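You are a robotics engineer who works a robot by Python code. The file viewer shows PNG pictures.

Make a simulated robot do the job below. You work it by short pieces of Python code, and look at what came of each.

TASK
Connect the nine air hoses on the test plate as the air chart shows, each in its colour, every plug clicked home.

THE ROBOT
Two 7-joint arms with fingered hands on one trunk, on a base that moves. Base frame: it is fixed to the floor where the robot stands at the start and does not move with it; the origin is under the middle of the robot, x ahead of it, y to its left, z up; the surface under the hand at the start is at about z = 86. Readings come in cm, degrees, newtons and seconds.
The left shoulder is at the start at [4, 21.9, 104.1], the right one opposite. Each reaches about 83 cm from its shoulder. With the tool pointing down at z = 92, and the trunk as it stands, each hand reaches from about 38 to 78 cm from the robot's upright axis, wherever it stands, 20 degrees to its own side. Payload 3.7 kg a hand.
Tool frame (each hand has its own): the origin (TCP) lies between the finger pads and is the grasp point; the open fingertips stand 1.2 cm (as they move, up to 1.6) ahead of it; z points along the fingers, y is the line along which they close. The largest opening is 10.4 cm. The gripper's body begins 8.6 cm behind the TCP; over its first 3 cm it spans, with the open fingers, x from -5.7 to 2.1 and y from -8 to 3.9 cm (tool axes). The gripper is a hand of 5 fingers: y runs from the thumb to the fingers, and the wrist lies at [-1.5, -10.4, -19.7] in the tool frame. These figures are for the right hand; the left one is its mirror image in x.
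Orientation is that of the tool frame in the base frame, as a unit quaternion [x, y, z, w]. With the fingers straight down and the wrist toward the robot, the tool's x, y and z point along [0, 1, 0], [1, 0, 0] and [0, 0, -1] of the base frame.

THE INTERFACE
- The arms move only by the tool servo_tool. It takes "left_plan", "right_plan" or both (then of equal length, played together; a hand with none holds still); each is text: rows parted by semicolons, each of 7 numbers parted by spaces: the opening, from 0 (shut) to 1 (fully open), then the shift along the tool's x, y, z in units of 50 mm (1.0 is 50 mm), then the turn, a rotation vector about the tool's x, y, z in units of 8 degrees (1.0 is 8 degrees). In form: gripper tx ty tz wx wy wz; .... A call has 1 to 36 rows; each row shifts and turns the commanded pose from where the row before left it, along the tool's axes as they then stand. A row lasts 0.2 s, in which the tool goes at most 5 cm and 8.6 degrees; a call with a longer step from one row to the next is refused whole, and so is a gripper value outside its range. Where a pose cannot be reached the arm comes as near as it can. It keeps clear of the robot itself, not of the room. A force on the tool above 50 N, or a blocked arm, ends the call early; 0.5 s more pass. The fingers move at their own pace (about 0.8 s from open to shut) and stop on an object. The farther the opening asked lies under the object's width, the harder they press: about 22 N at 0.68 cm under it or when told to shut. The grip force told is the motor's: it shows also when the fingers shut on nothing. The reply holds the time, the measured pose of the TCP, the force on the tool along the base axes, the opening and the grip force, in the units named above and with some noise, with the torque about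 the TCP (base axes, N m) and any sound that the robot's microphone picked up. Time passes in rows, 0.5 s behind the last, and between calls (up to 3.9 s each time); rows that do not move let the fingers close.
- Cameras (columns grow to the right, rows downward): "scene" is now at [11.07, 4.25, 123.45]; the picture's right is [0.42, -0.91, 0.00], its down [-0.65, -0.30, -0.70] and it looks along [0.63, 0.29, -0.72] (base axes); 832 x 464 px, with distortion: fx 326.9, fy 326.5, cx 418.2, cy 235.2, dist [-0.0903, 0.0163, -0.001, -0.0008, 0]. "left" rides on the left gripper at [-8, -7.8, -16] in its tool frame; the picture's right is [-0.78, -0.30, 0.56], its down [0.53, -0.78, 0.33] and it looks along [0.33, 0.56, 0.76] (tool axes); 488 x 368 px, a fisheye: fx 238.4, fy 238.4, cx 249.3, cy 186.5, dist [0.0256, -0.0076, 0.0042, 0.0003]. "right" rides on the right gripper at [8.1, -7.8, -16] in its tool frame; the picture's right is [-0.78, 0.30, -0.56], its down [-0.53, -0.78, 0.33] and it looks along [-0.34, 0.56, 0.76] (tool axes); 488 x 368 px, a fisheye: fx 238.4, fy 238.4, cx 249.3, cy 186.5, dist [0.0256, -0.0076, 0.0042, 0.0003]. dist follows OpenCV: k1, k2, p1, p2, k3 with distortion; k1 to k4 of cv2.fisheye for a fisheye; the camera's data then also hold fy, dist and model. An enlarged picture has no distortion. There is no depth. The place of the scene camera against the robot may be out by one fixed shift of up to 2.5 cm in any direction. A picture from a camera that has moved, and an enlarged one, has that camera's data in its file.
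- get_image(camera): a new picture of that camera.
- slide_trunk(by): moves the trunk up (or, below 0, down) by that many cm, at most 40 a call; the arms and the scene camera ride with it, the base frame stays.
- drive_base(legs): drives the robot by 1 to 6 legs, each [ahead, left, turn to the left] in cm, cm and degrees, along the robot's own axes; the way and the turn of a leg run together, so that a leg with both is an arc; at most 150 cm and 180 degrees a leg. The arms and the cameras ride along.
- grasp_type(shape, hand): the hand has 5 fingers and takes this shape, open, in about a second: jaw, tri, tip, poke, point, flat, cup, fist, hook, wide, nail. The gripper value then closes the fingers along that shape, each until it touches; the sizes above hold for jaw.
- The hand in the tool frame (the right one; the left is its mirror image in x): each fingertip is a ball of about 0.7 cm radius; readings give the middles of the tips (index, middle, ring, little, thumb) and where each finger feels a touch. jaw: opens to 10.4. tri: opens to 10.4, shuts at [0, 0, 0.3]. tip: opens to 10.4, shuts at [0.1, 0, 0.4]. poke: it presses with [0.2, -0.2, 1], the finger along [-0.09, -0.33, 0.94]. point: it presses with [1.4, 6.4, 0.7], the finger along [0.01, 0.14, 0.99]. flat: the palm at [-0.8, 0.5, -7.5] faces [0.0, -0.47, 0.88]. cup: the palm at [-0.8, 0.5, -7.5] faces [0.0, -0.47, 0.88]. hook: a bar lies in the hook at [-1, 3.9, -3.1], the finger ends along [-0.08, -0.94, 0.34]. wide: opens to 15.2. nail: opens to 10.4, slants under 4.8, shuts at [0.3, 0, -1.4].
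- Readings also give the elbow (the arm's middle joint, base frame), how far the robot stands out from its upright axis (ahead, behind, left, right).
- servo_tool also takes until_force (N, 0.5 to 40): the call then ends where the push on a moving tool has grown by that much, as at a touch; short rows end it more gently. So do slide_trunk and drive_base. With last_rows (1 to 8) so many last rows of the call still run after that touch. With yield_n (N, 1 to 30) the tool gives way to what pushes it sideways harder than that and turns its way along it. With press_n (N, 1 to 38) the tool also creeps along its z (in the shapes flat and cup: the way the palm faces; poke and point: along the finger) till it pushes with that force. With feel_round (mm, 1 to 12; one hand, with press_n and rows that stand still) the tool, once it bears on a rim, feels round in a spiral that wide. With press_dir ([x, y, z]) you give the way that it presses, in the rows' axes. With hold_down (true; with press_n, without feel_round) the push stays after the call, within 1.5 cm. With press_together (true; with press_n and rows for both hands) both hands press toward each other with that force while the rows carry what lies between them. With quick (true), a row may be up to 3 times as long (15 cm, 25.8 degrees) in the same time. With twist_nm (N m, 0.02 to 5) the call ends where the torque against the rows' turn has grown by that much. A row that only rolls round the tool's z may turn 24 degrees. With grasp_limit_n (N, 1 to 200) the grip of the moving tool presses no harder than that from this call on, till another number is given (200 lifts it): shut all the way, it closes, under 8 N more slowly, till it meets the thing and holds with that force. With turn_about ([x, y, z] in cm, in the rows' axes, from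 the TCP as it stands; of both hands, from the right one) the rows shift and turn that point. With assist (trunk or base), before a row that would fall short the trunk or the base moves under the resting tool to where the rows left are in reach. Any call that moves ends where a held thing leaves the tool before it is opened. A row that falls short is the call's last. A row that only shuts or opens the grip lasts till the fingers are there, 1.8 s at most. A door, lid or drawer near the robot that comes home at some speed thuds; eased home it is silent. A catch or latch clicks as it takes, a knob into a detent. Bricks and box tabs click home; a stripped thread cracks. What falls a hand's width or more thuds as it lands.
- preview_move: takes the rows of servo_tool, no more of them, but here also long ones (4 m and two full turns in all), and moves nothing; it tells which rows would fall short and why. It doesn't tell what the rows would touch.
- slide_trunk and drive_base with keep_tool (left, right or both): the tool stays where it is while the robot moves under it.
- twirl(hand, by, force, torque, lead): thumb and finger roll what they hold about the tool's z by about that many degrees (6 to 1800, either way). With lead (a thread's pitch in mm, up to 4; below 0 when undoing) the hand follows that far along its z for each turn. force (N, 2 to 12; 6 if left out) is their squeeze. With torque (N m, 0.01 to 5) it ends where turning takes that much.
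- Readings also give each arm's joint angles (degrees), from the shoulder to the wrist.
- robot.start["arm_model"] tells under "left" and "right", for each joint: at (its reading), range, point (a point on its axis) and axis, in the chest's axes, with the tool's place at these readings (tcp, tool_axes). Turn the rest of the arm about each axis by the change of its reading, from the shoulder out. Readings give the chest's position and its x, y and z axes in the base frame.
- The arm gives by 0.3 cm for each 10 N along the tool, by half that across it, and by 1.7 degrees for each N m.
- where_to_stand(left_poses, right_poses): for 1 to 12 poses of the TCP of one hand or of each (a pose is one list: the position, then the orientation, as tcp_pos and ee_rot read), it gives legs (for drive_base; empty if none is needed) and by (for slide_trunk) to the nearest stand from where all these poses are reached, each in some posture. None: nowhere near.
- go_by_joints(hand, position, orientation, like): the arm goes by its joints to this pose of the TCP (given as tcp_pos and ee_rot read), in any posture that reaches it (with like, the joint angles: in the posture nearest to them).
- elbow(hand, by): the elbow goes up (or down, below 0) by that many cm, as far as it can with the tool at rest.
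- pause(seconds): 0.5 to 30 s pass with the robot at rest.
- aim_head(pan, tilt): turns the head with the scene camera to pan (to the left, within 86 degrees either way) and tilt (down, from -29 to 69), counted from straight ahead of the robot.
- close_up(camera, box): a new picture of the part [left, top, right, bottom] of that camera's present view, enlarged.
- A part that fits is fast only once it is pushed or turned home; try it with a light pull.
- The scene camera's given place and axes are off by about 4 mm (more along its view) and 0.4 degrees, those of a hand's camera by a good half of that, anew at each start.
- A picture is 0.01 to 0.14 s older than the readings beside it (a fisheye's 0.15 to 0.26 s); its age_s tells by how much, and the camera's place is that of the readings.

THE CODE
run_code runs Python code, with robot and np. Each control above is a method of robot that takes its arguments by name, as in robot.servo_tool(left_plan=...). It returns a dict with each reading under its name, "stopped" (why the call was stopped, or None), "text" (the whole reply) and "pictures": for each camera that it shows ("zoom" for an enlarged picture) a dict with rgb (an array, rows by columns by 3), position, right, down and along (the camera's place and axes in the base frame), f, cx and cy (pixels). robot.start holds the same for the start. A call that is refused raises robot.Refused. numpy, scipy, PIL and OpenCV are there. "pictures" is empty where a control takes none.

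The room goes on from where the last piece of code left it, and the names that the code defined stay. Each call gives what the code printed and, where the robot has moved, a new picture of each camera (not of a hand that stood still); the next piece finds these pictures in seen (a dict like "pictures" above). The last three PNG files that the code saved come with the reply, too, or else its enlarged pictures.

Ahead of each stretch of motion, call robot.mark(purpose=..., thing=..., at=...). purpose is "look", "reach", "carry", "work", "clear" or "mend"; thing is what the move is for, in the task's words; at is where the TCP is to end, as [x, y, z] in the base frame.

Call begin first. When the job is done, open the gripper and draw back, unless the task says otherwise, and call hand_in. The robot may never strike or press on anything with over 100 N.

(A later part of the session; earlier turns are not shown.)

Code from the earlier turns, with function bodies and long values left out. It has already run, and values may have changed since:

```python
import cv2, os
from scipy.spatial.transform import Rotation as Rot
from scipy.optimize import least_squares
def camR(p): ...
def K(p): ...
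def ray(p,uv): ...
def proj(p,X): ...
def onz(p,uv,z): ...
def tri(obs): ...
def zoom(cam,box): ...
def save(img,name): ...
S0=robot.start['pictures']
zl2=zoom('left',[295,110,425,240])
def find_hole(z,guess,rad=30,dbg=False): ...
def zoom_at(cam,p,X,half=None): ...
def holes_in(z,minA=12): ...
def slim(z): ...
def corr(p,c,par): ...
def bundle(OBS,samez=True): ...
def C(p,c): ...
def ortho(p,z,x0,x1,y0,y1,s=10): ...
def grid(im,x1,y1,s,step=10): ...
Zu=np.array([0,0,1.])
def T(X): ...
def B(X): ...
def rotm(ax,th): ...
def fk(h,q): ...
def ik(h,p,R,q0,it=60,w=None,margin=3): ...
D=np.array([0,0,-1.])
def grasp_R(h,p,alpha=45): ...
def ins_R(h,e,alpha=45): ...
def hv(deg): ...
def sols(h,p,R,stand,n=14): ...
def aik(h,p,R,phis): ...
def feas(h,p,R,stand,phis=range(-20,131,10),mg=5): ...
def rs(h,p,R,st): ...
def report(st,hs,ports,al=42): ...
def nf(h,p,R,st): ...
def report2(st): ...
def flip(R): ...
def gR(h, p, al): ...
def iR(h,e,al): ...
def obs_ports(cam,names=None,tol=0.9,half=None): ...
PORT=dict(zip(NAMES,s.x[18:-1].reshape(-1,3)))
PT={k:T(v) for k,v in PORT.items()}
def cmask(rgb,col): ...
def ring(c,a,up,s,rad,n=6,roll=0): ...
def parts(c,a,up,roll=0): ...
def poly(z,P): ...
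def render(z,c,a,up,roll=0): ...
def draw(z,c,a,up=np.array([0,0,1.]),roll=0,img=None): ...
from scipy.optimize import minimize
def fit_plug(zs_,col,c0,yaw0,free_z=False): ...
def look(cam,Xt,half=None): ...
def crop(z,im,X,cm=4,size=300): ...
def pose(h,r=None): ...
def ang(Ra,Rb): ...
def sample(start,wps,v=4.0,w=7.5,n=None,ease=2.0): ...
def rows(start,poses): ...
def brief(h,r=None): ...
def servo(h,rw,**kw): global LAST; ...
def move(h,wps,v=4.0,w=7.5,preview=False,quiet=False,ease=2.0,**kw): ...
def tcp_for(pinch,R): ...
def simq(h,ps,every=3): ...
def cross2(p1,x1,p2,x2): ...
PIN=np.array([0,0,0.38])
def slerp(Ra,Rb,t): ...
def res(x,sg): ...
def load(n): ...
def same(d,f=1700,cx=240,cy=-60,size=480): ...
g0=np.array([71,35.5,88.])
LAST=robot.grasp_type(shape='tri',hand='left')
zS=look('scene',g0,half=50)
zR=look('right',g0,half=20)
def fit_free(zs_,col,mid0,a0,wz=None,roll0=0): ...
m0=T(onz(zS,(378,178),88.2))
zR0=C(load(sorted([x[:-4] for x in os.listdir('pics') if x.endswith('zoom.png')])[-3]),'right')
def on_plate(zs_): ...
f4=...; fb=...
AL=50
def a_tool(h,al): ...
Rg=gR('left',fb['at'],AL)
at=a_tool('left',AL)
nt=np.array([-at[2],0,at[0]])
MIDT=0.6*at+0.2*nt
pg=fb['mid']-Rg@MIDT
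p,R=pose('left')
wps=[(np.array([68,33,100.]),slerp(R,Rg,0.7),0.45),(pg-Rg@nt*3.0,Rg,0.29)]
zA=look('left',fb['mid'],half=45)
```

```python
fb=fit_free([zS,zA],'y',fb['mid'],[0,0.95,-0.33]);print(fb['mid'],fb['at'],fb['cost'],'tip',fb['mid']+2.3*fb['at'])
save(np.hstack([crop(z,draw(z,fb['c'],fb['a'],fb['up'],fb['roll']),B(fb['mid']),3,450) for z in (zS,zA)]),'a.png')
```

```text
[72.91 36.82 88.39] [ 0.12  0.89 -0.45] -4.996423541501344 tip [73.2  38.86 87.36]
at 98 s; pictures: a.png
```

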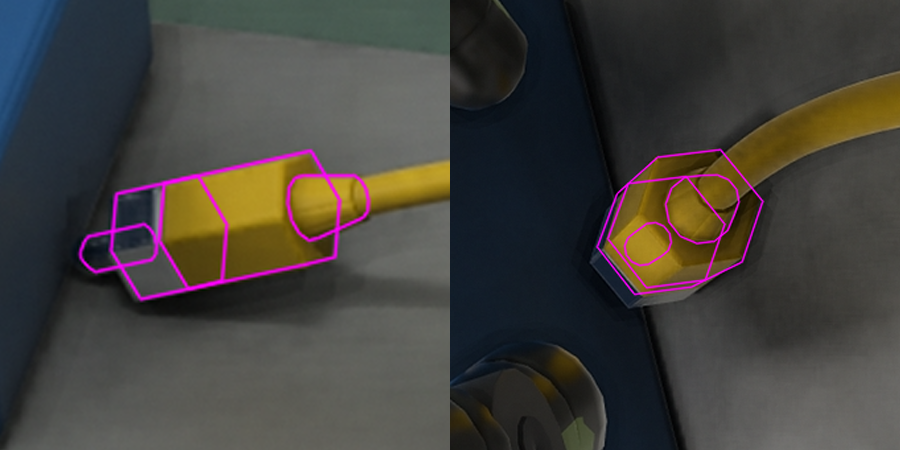

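```python
AL=42
def midt(h,al,da=0.5,dn=0.22):
    at=a_tool(h,al);nt=np.array([-at[2]*np.sign(at[0]),0,abs(at[0])]);return da*at+dn*nt
a_=np.array([0.09,0.9,-0.42]);Rg=gR('left',a_,AL);MIDT=midt('left',AL)
pg=fb['mid']+[0,0.05,-0.05]-Rg@MIDT;print(pg)
move('left',[(pg+[0,-0.3,1.8],Rg,0.29),(pg,Rg,0.29)],v=1.5,w=5,until_force=4)
p,R=pose('left');print('mid in tool',R.T@(fb['mid']-p),MIDT)
zA=look('left',fb['mid'],half=40);save(same(zA),'a.png')
```

```text
[72.88 36.51 88.75]
t=100.5 left p=[72.96 36.6  88.81] F=[ 0.43  0.11 -0.1 ] tq=[0.04 0.03 0.  ] w=3.11 gf=0.0 q=[  81.   12. -100.   45.   50.  -55.   38.] el=[ 37.  45. 115.] stop=None
    ["left joints allow a turn about the tool's z of: [30.0, -40.0]"]
    err [-0.08 -0.09 -0.06] 0.3
mid in tool [ 0.03 -0.07  0.47] [0.17 0.   0.52]
at 101 s; pictures: scene, left, a.png
```

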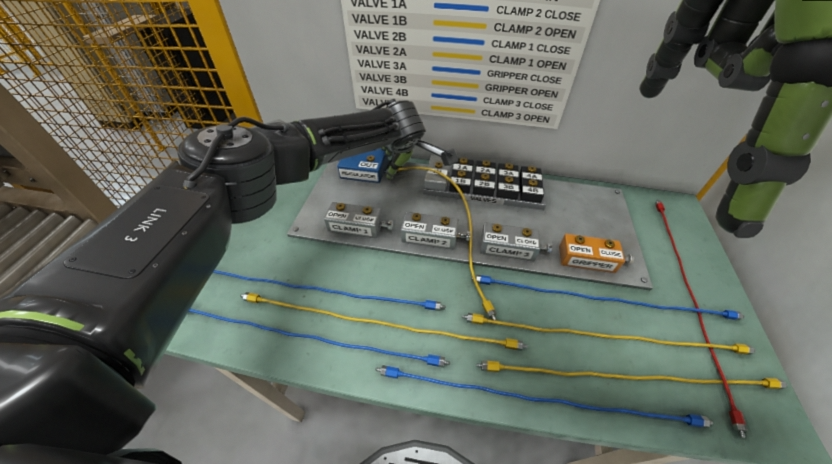

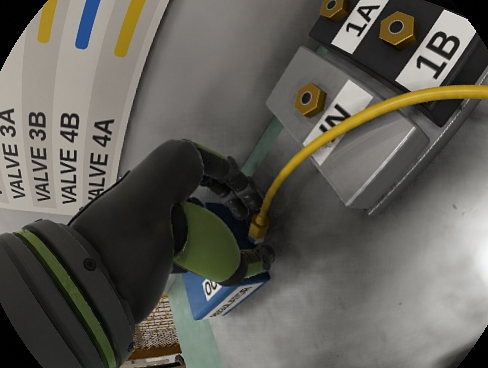

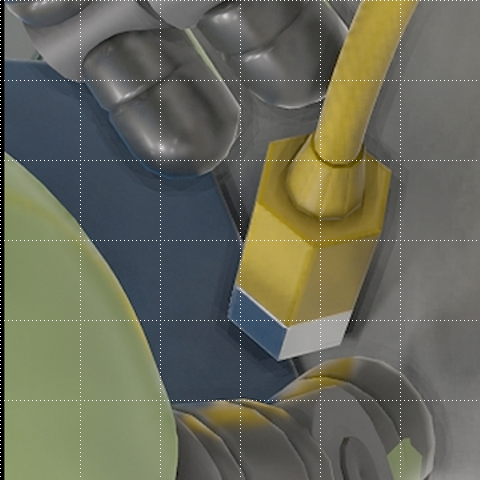

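```python
t=[same(zA)]
p,R=pose('left')
servo('left',rows((p,R),[(p,R,0.0)]*3),grasp_limit_n=8);brief('left');print(LAST['left_fingertips'])
zA=look('left',p+R@PIN,half=40);t.append(same(zA))
robot.mark(purpose='carry',thing='yellow hose plug to valve 2A',at=B(PT['2A']+[0,0,1.8]).round(1).tolist())
p,R=pose('left')
servo('left',rows((p,R),[(p+[0,-0.4*dz,dz],R,0.0) for dz in (0.3,0.8,1.5)]));brief('left');print(LAST['left_fingertips'])
p,R=pose('left');zA=look('left',p+R@PIN,half=40);t.append(same(zA))
save(np.hstack(t),'a.png')
```

```text
t=102.7 left p=[72.98 36.62 88.8 ] F=[-0.53 -0.09  0.6 ] tq=[-0.01 -0.01 -0.03] w=0.96 gf=7.9 q=[  81.   12. -100.   45.   50.  -55.   38.] el=[ 37.  45. 115.] stop=None
    ['left_mean force: [0.34, -0.11, -0.01]', 'left_touch: [[-0.77, 0.53, 0.3], [0.58, 0.7, 0.89], -, -, [-0.19, -0.85, 0.44]]', 'right_mean force: [-0.02, -0.09, -0.05]', "left joints allow a turn about the tool's z of: [30.0, -40.0]"]
[[-0.96, 0.96, 0.36], [0.88, 0.89, 0.25], [2.53, -0.69, -6.35], [3.7, -0.74, -6.87], [0.02, -1.41, 0.2]]
t=103.8 left p=[73.14 35.86 90.11] F=[ 0.25  0.66 -0.2 ] tq=[ 0.01  0.03 -0.02] w=0.96 gf=7.8 q=[  83.   12. -100.   46.   51.  -57.   37.] el=[ 37.  45. 116.] stop=None
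    ['left_touch: [[-0.8, 0.51, 0.27], [0.58, 0.6, 0.97], -, -, [-0.17, -0.9, 0.38]]', "left joints allow a turn about the tool's z of: [40.0, -40.0]"]
[[-0.96, 0.96, 0.36], [0.88, 0.89, 0.25], [2.58, -0.5, -6.47], [3.6, -0.54, -7.06], [0.02, -1.41, 0.2]]
at 104 s; pictures: scene, left, a.png
```

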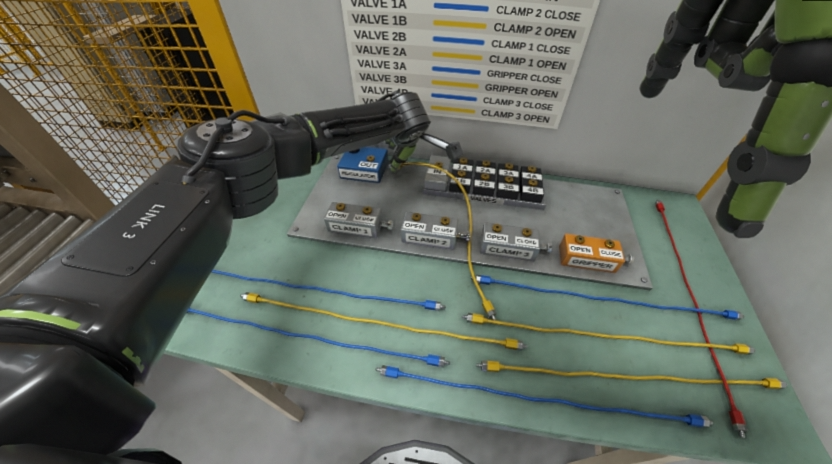

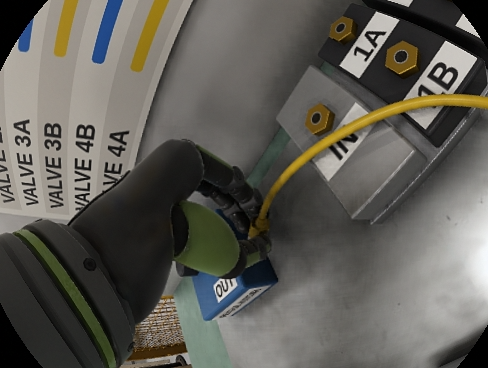

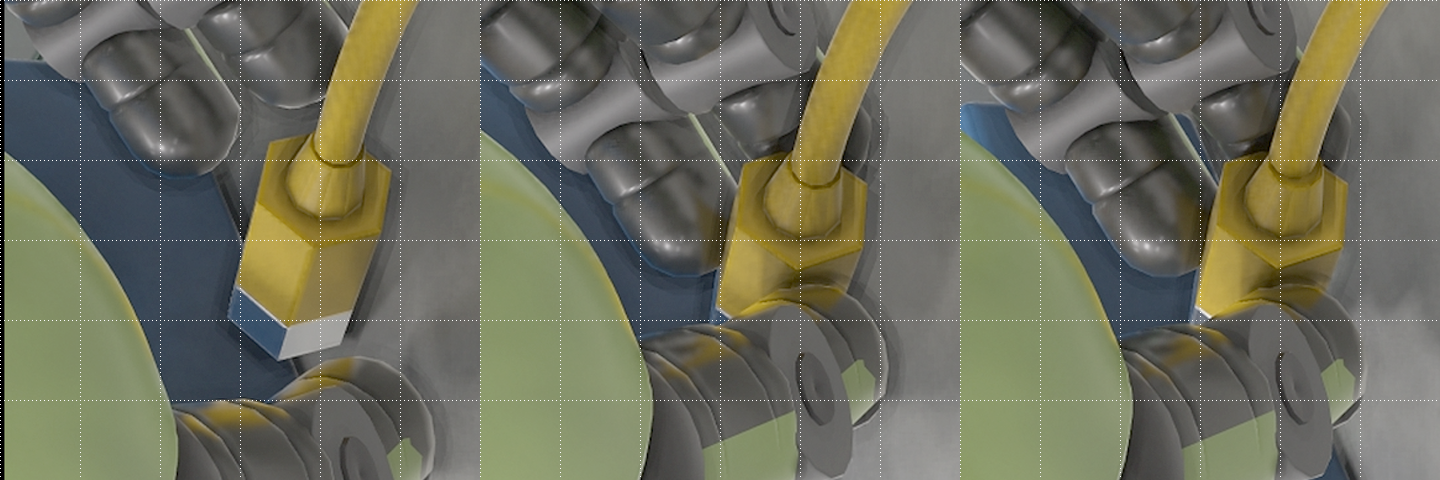

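```python
t=[same(zA)]
p,R=pose('left')
servo('left',rows((p,R),[(p+[0,-0.15,0.3],R,0.0),(p+[0,-0.3,0.6],R,0.0)]),grasp_limit_n=13);brief('left');print(LAST['left_fingertips'])
p,R=pose('left');zA=look('left',p+R@PIN,half=40);t.append(same(zA))
save(np.hstack(t),'a.png')
```

```text
t=104.6 left p=[73.06 35.58 90.7 ] F=[0.31 0.03 0.3 ] tq=[ 0.03  0.02 -0.01] w=0.74 gf=12.8 q=[ 83.  12. -99.  46.  51. -58.  37.] el=[ 37.  45. 116.] stop=None
    ['left_touch: [[-0.78, 0.44, 0.35], [0.64, 0.55, 1.08], -, -, [-0.11, -0.89, 0.4]]', "left joints allow a turn about the tool's z of: [40.0, -40.0]"]
[[-0.87, 0.93, 0.47], [0.91, 0.87, 0.42], [2.48, -0.44, -6.54], [3.6, -0.54, -7.06], [0.09, -1.36, 0.15]]
at 105 s; pictures: scene, left, a.png
```

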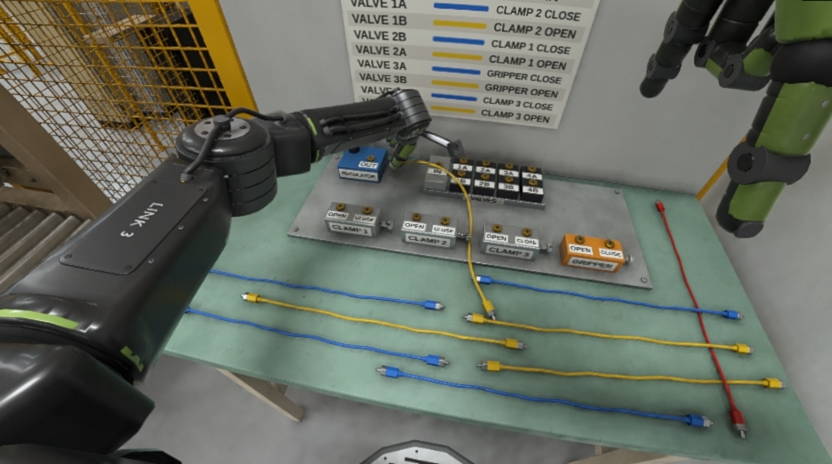

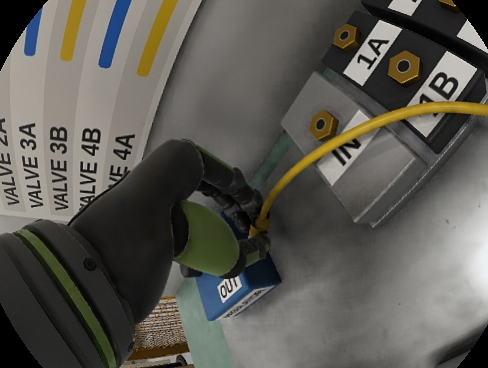

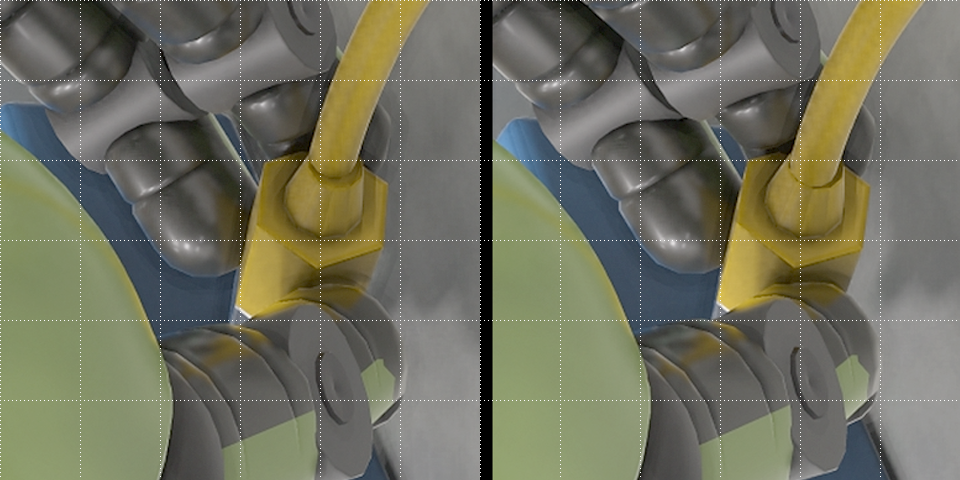

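```python
p,R=pose('left');Ri=iR('left',hv(-68),AL);at=a_tool('left',AL)
TIPT=MIDT+2.3*at+[0,-0.15,0]
hover=PT['2A']+[0,0,1.8]-Ri@TIPT
wps=[(p+[-0.5,-3,5],slerp(R,Ri,0.1),0),(np.array([74,24,100.]),slerp(R,Ri,0.7),0),(hover+[0,0.8,2],Ri,0),(hover,Ri,0)]
move('left',wps,v=2.5,w=6);print(LAST['left_fingertips'])
p,R=pose('left')
zA=look('left',p+R@PIN,half=40);save(zA['rgb'],'a.png')
zB=look('scene',p+[0,0,-2],half=50);save(zB['rgb'],'b.png')
```

```text
t=108.2 left p=[76.06 15.79 96.34] F=[ 0.18  0.37 -0.7 ] tq=[ 0.05  0.01 -0.01] w=0.77 gf=12.4 q=[ 76.   7. -80.  47.  48. -37.  89.] el=[ 36.  42. 113.] stop=None
    ['left_touch: [[-0.65, 0.56, 0.3], [0.56, 0.57, 0.97], -, -, [-0.22, -0.87, 0.34]]', "left joints allow a turn about the tool's z of: [20.0, -30.0]"]
    err [-0.04 -0.24 -0.07] 0.3
[[-0.8, 0.9, 0.42], [0.95, 0.82, 0.44], [2.48, -0.44, -6.54], [3.6, -0.54, -7.06], [-0.06, -1.4, 0.29]]
at 108 s; pictures: scene, left, a.png, b.png
```

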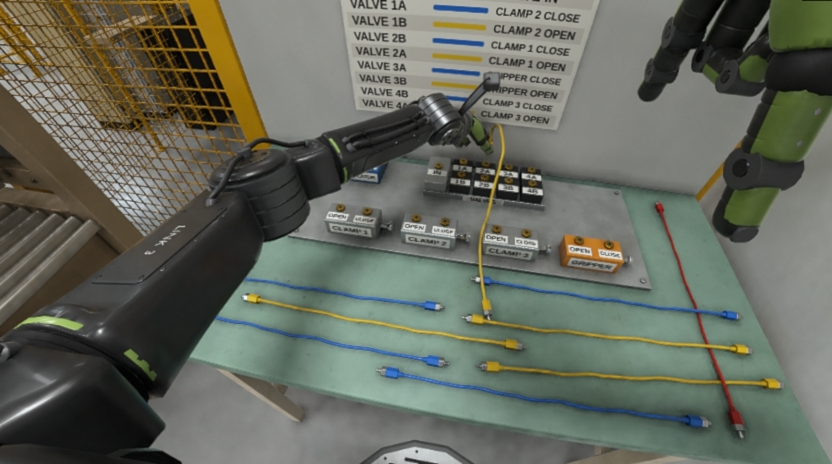

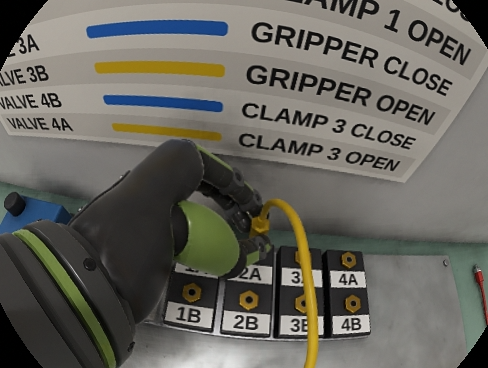

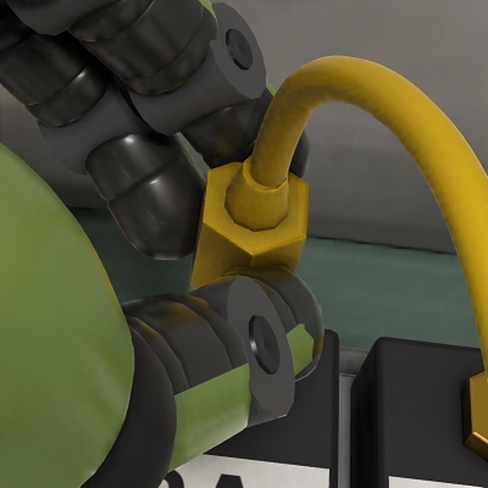

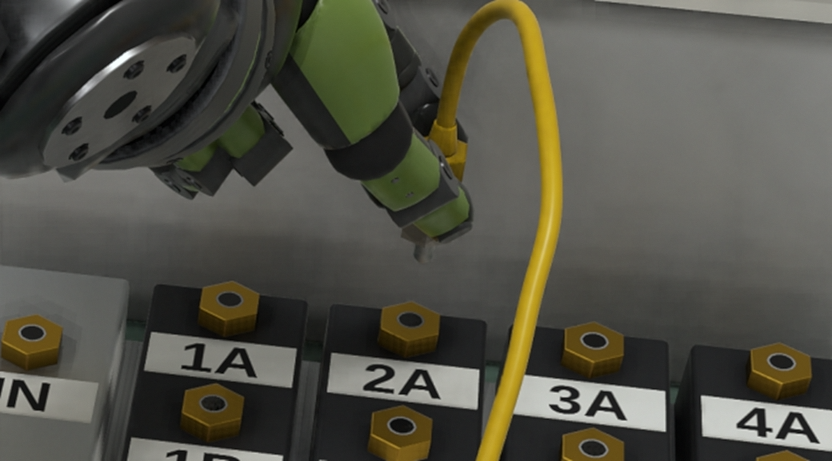

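```python
def refer(z,tol=0.7,verbose=True):
    """turn the picture's axes a little so that the visible port holes fall on their known places"""
    hs=holes_in(z);a=[];b=[];ks=[]
    for k,X in PORT.items():
        d=X-z['position'];L=np.linalg.norm(d)
        m=[h for h in hs if h[2]>25 and np.linalg.norm(np.cross(ray(z,h[:2]),d))<tol]
        if len(m)==1: a.append(ray(z,m[0][:2]));b.append(d/L);ks.append((k,L))
    if not a: return z
    a=np.array(a);b=np.array(b);w=np.cross(a,b).mean(0);Rm=Rot.from_rotvec(w).as_matrix();q=dict(z)
    for k in('right','down','along'): q[k]=Rm@z[k]
    if verbose: print('refer',[k for k,_ in ks],'shift',T((b-a).mean(0))*ks[0][1],'rest',np.round(np.linalg.norm(a@Rm.T-b,axis=1).max()*ks[0][1],2))
    return q
zBr=refer(zB)
zW=refer(look('left',PT['2B']+[0,-2,0],half=75))
def fit_pts(obs,mid0,a0,prior=None):
    """obs: (picture, s along axis from the front face, hex vertex index or None, uv, sigma px)"""
    a0=np.array(a0,float)/np.linalg.norm(a0);e1=np.cross(a0,[0.3,0.8,0.5]);e1/=np.linalg.norm(e1);e2=np.cross(a0,e1)
    def geo(x):
        a=a0+x[3]*e1+x[4]*e2;return mid0+x[:3],a/np.linalg.norm(a)
    def res(x):
        m_,a=geo(x);c=B(m_+1.3*a);r_=[]
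        for z,s_,i,uv,sg in obs:
            P=c+B(a)*s_ if i is None else ring(c,B(a),B(e1),s_,.79,6,x[5])[i%6]
            r_+=list((proj(z,P)-uv)/sg)
        return np.r_[r_,x[:3]/(prior or 1.0)]
    o=min((least_squares(res,[0,0,0,0,0,k*np.pi/3]) for k in range(6)),key=lambda o:o.cost)
    m_,a=geo(o.x);return dict(mid=m_,at=a,c=B(m_+1.3*a),a=B(a),up=B(e1),roll=o.x[5],cost=o.cost)
p,R=pose('left')
vv=[(210,168),(202,221),(252,255),(307,236),(308,186)]
ob=[(zA,-2.6,-i,uv,2) for i,uv in enumerate(vv)]+[(zA,-3.38,None,(266,175),2),(zBr,1.0,None,(422,261),2),(zBr,-3.38,None,(446,124),2)]
fi=fit_pts(ob,p+R@MIDT,R@at);print(fi['cost'],fi['mid'],fi['at'],'tool',R.T@(fi['mid']-p),R.T@fi['at'],'tip-port',fi['mid']+2.3*fi['at']-PT['2A'])
save(np.hstack([crop(z,draw(z,fi['c'],fi['a'],fi['up'],fi['roll']),B(fi['mid']),4,500) for z in (zBr,zA)]),'a.png')
```

```text
refer ['1A', '2A', 'IN', '3A', '4A', '1B', '2B', '3B'] shift [0.01 0.01 0.01] rest 0.01
refer ['4A', '1B', '2B', '3B'] shift [ 0.05 -0.14  0.05] rest 0.1
7.458601794432213 [76.03 15.42 95.96] [ 0.   -0.03 -1.  ] tool [ 0.01 -0.17  0.5 ] [ 0.65 -0.01  0.76] tip-port [0.07 0.05 1.99]
at 108 s; pictures: a.png
```

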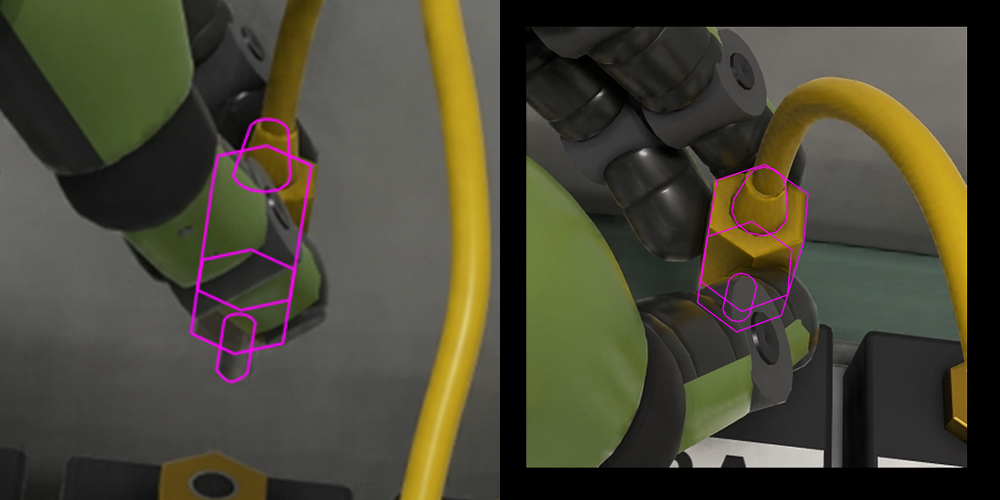

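```python
TIPT=R.T@(fi['mid']+2.3*fi['at']-p)
def tipoff(h,k):
    p,R=pose(h);return p+R@TIPT-PT[k]
robot.mark(purpose='work',thing='yellow plug into valve 2A',at=B(p+[0,0,-3]).round(1).tolist())
move('left',[(p+[-0.07,-0.05,-1.4],R,0),(p+[-0.07,-0.05,-3.1],R,0)],v=0.5,until_force=4)
print(tipoff('left','2A'),LAST['left_fingertips'])
p,R=pose('left')
zA=look('left',p+R@PIN,half=40);save(zA['rgb'],'a.png')
zB=look('scene',PT['2A']+[0,0,1],half=35);save(zB['rgb'],'b.png')
```

```text
t=110.5 left p=[75.91 15.79 93.95] F=[ 0.47  0.72 -0.6 ] tq=[ 0.04 -0.01  0.03] w=0.81 gf=13.3 q=[ 73.   6. -80.  44.  46. -34.  89.] el=[ 36.  42. 111.] stop=stopped in row 9 (left hand): the force on the tool changed by as much as was asked; the commanded pose now lies on the row's line, as far along as the tool got
    ['left_touch: [[-0.7, 0.52, 0.31], [0.63, 0.57, 0.99], -, -, [-0.16, -0.91, 0.41]]', "left joints allow a turn about the tool's z of: [20.0, -30.0]", "stopped in row 9 (left hand): the force on the tool changed by as much as was asked; the commanded pose now lies on the row's line, as far along as the tool got"]
    err [ 0.08 -0.05 -0.71] 0.11
[-0.08  0.06 -0.4 ] [[-0.8, 0.9, 0.42], [0.9, 0.88, 0.37], [2.48, -0.44, -6.54], [3.6, -0.54, -7.06], [-0.09, -1.38, 0.23]]
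at 110 s; pictures: scene, left, a.png, b.png
```

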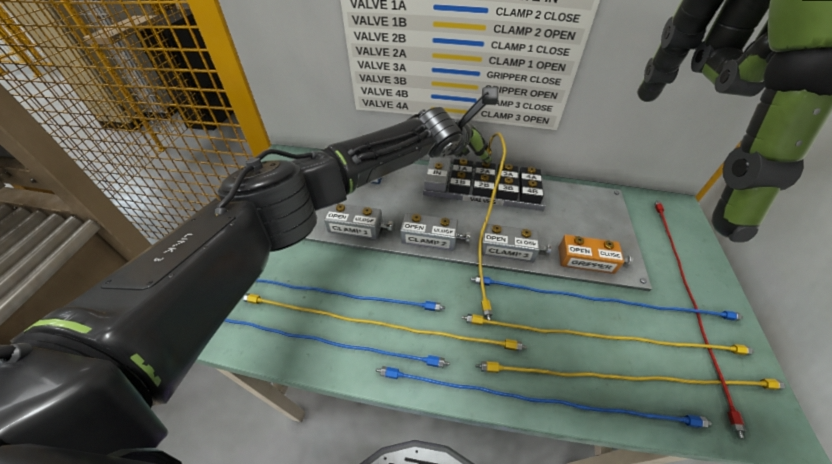

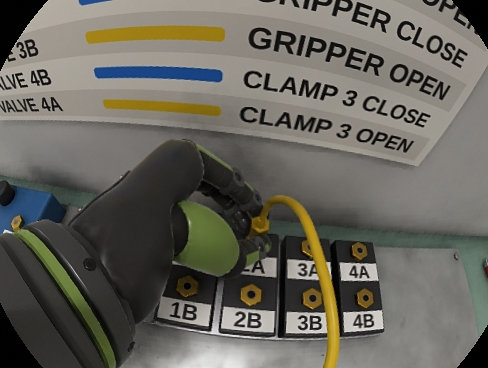

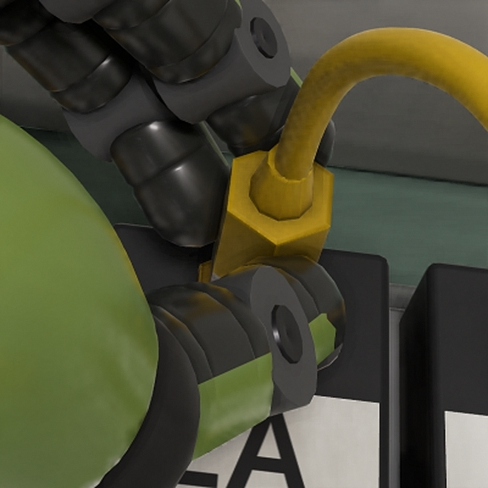

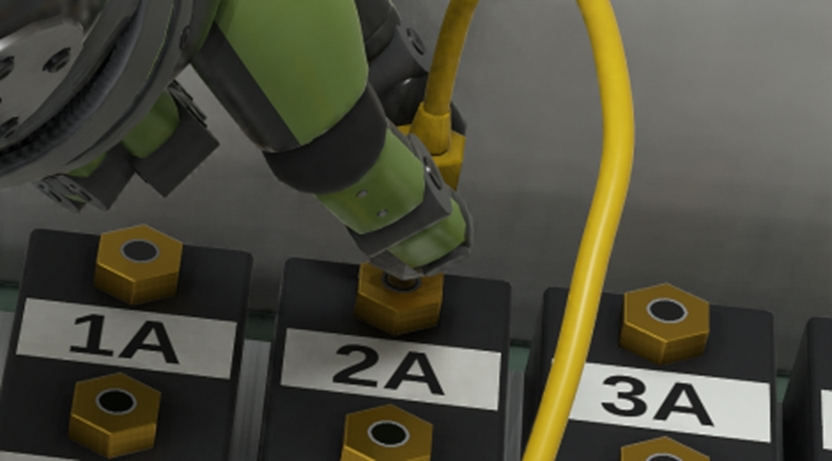

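```python
p,R=pose('left')
move('left',[(p+[0.03,-0.03,-1.0],R,0)],v=0.15,until_force=14,ease=0.5)
print(tipoff('left','2A'),LAST['left_fingertips'])
p,R=pose('left')
zA=look('left',p+R@PIN,half=40);save(zA['rgb'],'a.png')
zB=look('scene',PT['2A']+[0,0,1],half=35);save(zB['rgb'],'b.png')
```

```text
t=112.4 left p=[75.98 15.57 93.74] F=[0.15 2.53 9.4 ] tq=[ 0.03 -0.03 -0.05] w=0.78 gf=13.3 q=[ 73.   5. -79.  43.  46. -33.  88.] el=[ 36.  41. 111.] stop=None
    ['left_touch: [[-0.78, 0.47, 0.31], [0.64, 0.6, 1.06], -, -, [-0.18, -0.89, 0.34]]', "left joints allow a turn about the tool's z of: [20.0, -30.0]"]
    err [-0.04  0.19 -0.79] 0.68
[ 0.02 -0.17 -0.61] [[-0.8, 0.9, 0.42], [0.92, 0.94, 0.29], [2.48, -0.44, -6.54], [3.6, -0.54, -7.06], [-0.09, -1.38, 0.23]]
at 112 s; pictures: scene, a.png, b.png
```

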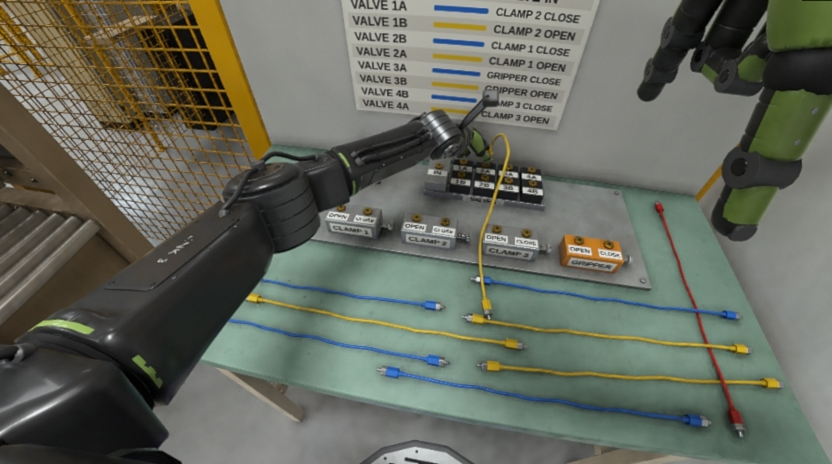

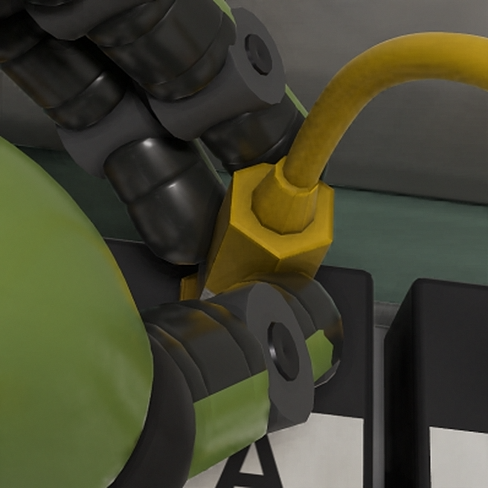

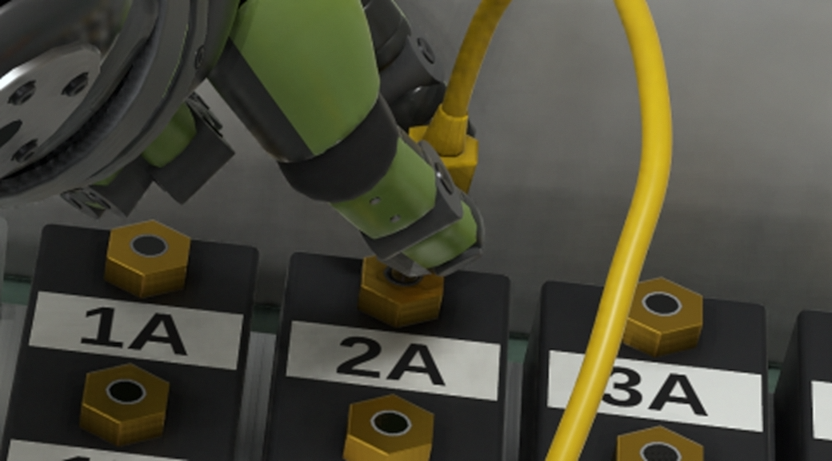

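```python
p,R=pose('left');dn=(R.T@D).tolist()
servo('left',rows((p,R),[(p+[0,dv,0],R,0) for dv in (0.15,0.3,0.3,0.3,0.3,0.3,0.3,0.3)]),press_n=15,press_dir=dn);brief('left')
print(tipoff('left','2A'),LAST['left_fingertips'])
p,R=pose('left')
zA=look('left',p+R@PIN,half=40);save(zA['rgb'],'a.png')
zB=look('scene',PT['2A']+[0,0,1],half=35);save(zB['rgb'],'b.png')
```

```text
t=114.2 left p=[75.95 15.66 93.14] F=[ 0.69  1.28 12.3 ] tq=[-0.02 -0.04  0.02] w=0.92 gf=13.0 q=[ 72.   5. -79.  42.  46. -32.  88.] el=[ 36.  41. 111.] stop=None
    ['left_mean force: [1.29, 1.02, 10.88]', 'left_touch: [[-0.8, 0.51, 0.3], [0.69, 0.59, 0.94], -, -, [-0.24, -0.8, 0.33]]', 'right_mean force: [-0.05, 0.18, 0.16]', "left joints allow a turn about the tool's z of: [20.0, -30.0]", 'heard: snap']
[-0.01 -0.1  -1.2 ] [[-0.83, 0.97, 0.36], [0.73, 0.88, 0.24], [2.48, -0.44, -6.54], [3.6, -0.54, -7.06], [-0.15, -1.3, 0.2]]
at 114 s; pictures: scene, left, a.png, b.png
```

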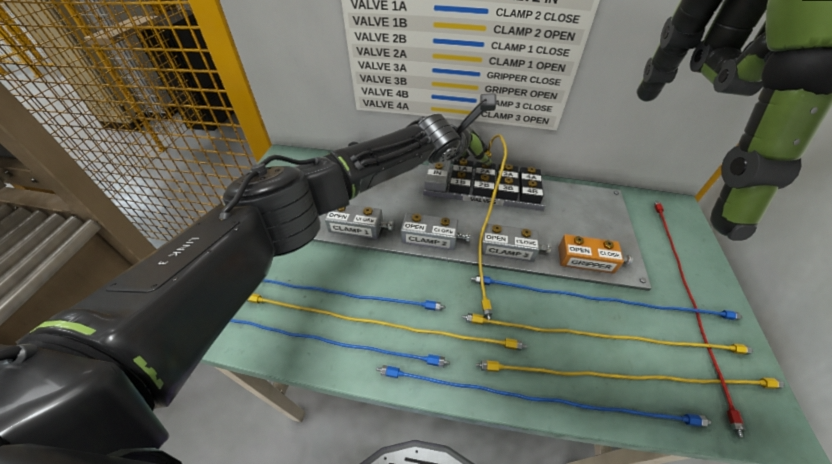

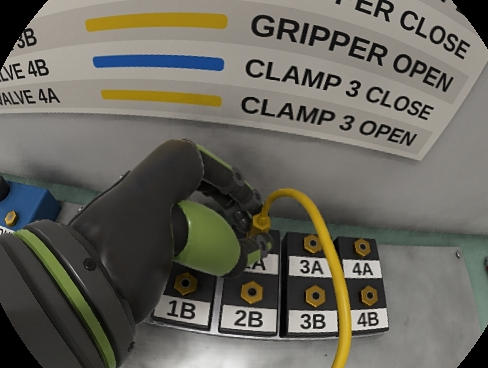

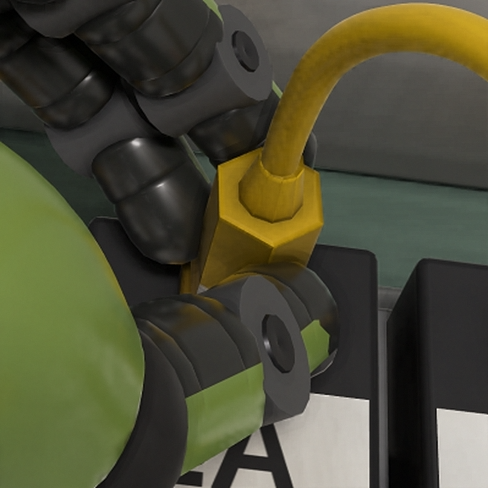

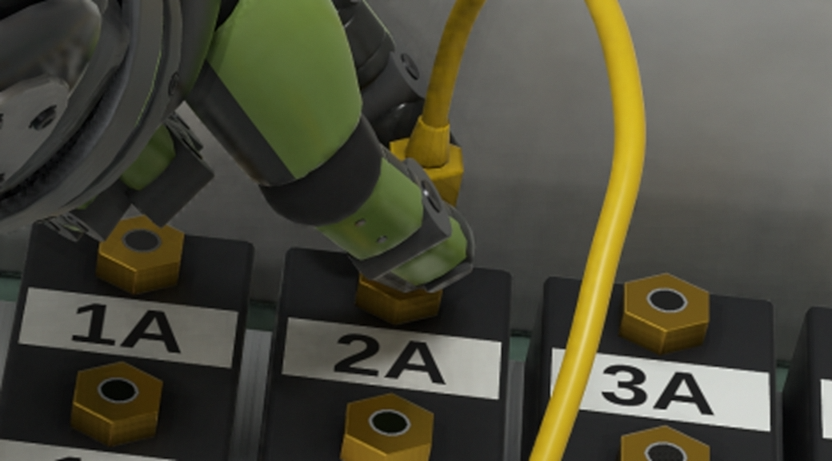

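```python
p,R=pose('left');up=(R.T@Zu).tolist()
servo('left',rows((p,R),[(p,R,0)]*6),press_n=3,press_dir=up);brief('left')
print(tipoff('left','2A'),LAST['left_fingertips'])
zB=look('scene',PT['2A']+[0,0,1],half=35);save(zB['rgb'],'b.png')
```

```text
t=115.9 left p=[75.97 15.63 93.63] F=[-0.8  -0.85 -5.2 ] tq=[-0.02  0.01  0.03] w=0.77 gf=13.1 q=[ 72.   6. -79.  44.  46. -34.  88.] el=[ 36.  41. 111.] stop=None
    ['left_mean force: [-0.03, -0.5, -1.85]', 'left_touch: [[-0.68, 0.38, 0.27], [0.7, 0.45, 0.88], -, -, [0.16, -0.89, 0.42]]', 'right_mean force: [-0.02, 0.07, 0.02]', "left joints allow a turn about the tool's z of: [20.0, -30.0]"]
[-0.02 -0.09 -0.72] [[-0.85, 0.8, 0.33], [0.9, 0.79, 0.43], [2.48, -0.44, -6.54], [3.6, -0.54, -7.06], [0.25, -1.45, 0.15]]
at 116 s; pictures: scene, left, b.png
```

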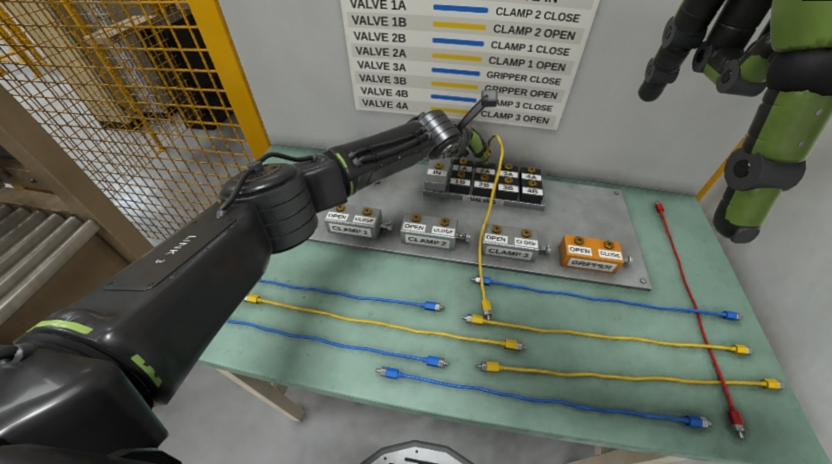

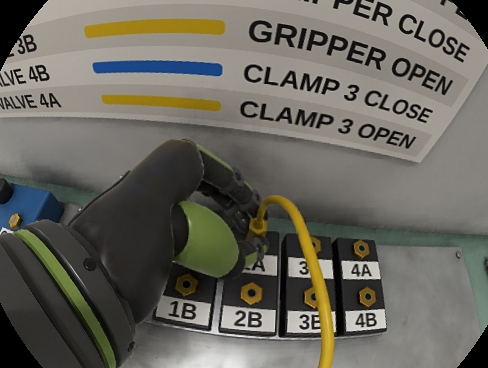

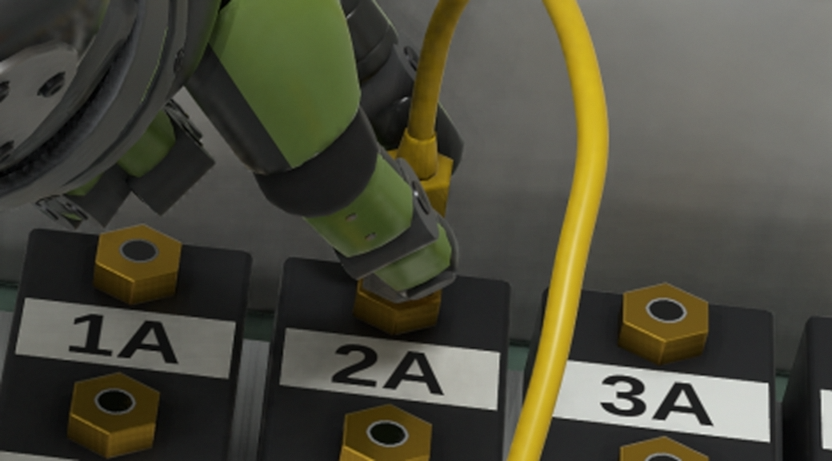

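```python
g0=T(onz(C(seen['scene'],'scene'),(486,306),87));print(g0)
zS=look('scene',g0,half=50);zR=look('right',g0,half=22)
f5=fit_free([zS,zR],'y',g0,[-0.95,-0.1,-0.2],wz=lambda m,a:10*((m[2]+1.3*a[2]-0.75*np.sqrt(1-a[2]**2))-86.0)**2);print(f5['mid'],f5['at'],f5['cost'])
save(np.hstack([crop(z,draw(z,f5['c'],f5['a'],f5['up'],f5['roll']),B(f5['mid']),6,550) for z in (zS,zR)]),'a.png')
```

```text
[42.12 12.8  87.  ]
[41.72 12.73 87.1 ] [-0.91 -0.29 -0.29] -6.111107047431363
at 116 s; pictures: a.png
```

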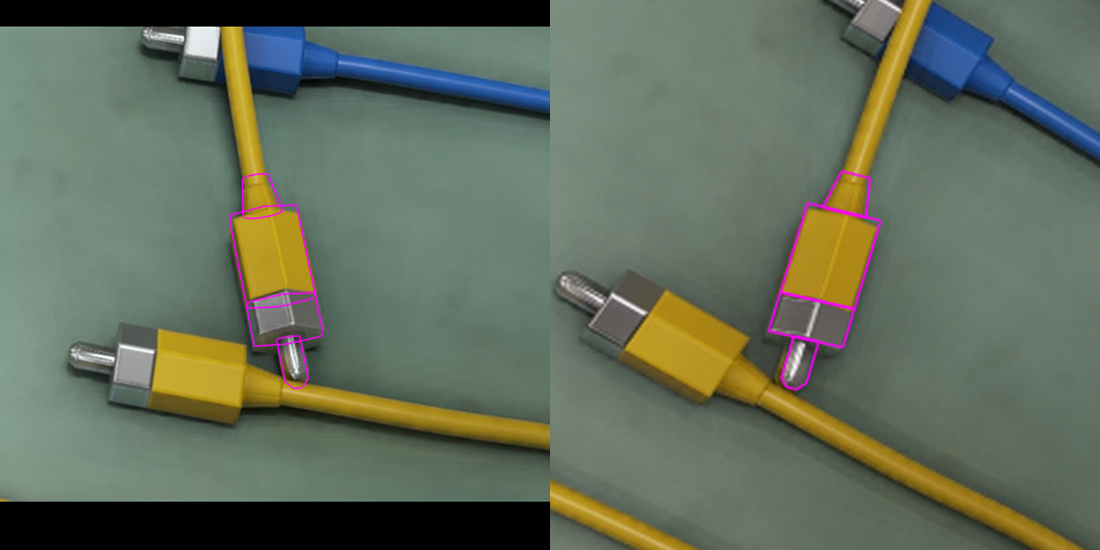

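```python
p,R=pose('left');AL=-55
Rg=gR('left',f5['at'],AL);MIDT=midt('left',AL,0.5,0.28);print(MIDT,Rg.T@f5['at'],a_tool('left',AL),ang(R,Rg))
pg=f5['mid']-Rg@MIDT
def back(p,R,d): return p-R[:,2]*d
wps=[(back(p,R,0.3),R,0.3),(back(p,R,4)+[0,0,0.5],R,0.3),(np.array([66,25,105.]),slerp(R,Rg,0.2),0.3),(np.array([48,21,104.]),slerp(R,Rg,0.8),0.28),(pg+[-0.5,0.3,5.5],Rg,0.27)]
ps=move('left',wps,preview=True);simq('left',ps)
```

```text
[-0.25  0.    0.52] [-0.82 -0.    0.57] [-0.82  0.    0.57] 96.23750747018339
19 rows: every row is in reach
left fingertips at the last pose, as now bent (base frame): [[37.2, 20.8, 93.0], [38.6, 21.7, 92.4], [41.2, 24.6, 98.5], [42.2, 25.4, 98.6], [37.0, 23.3, 92.8]]
0 True [ 73.   7. -79.  46.  46. -35.  88.] [ 37.  42. 111.]
3 True [ 78.  25. -77.  70.  57. -42.  78.] [ 35.  52. 115.]
6 True [ 80.  39. -77.  88.  74. -44.  56.] [ 31.  58. 116.]
9 True [ 80.  43. -76.  95.  90. -47.  31.] [ 30.  60. 116.]
12 True [ 79.  41. -75.  99.  99. -55.  12.] [ 31.  59. 116.]
15 True [ 76.  34. -79. 102.  98. -57.   2.] [ 33.  56. 114.]
18 True [ 72.  26. -84.  98.  93. -54.  -2.] [ 34.  52. 112.]
at 116 s; pictures: scene
```

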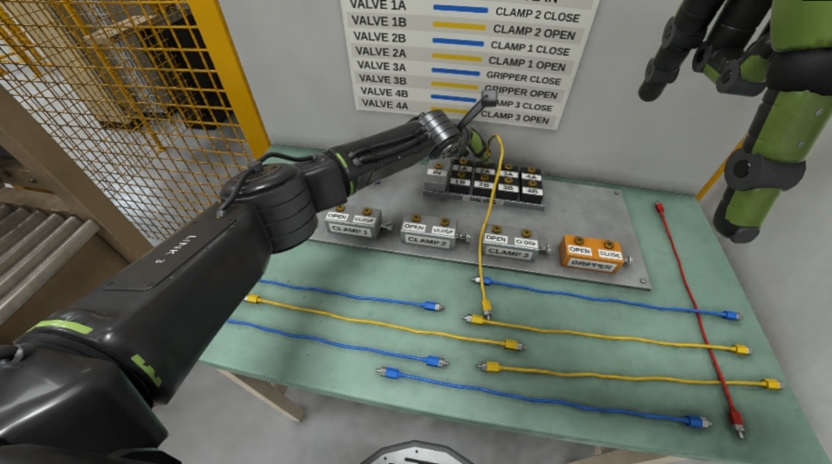

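```python
def leave(h,wps,g=0.3,v=4,w=7.5,**kw):
    p,R=pose(h);st=(p,R,g);ps=[(p,R,g)]+sample(st,wps,v,w)
    servo(h,rows(st,ps),**kw);brief(h);p,R=pose(h);print('    err',wps[-1][0]-p,round(ang(R,wps[-1][1]),2))
robot.mark(purpose='clear',thing='yellow plug in valve 2A',at=B(wps[1][0]).round(1).tolist())
leave('left',wps[1:3])
robot.mark(purpose='reach',thing='yellow hose, second plug',at=B(pg).round(1).tolist())
move('left',wps[3:])
zA=look('left',f5['mid'],half=40);zS2=look('scene',f5['mid'],half=50);z2=look('scene',PT['2A']+[0,0,1],half=35)
save(np.hstack([crop(z,draw(z,f5['c'],f5['a'],f5['up'],f5['roll']),B(f5['mid']),5,500) for z in (zS2,zA)]),'a.png');save(z2['rgb'],'b.png')
```

```text
t=119.6 left p=[ 65.82  25.33 105.13] F=[1.04 0.08 0.4 ] tq=[ 0.01 -0.   -0.02] w=3.22 gf=0.0 q=[ 79.  37. -75.  84.  68. -45.  65.] el=[ 32.  57. 116.] stop=None
    ["left joints allow a turn about the tool's z of: [90.0, -100.0]"]
    err [ 0.18 -0.33 -0.13] 0.29
t=122.8 left p=[41.42 12.97 92.84] F=[ 0.06  0.29 -1.  ] tq=[-0.02  0.01  0.  ] w=2.73 gf=0.1 q=[ 71.  26. -82.  98.  93. -55.  -2.] el=[ 34.  52. 111.] stop=None
    ["left joints allow a turn about the tool's z of: [140.0, -190.0]"]
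    err [0.18 0.18 0.17] 0.27
at 123 s; pictures: scene, left, a.png, b.png
```

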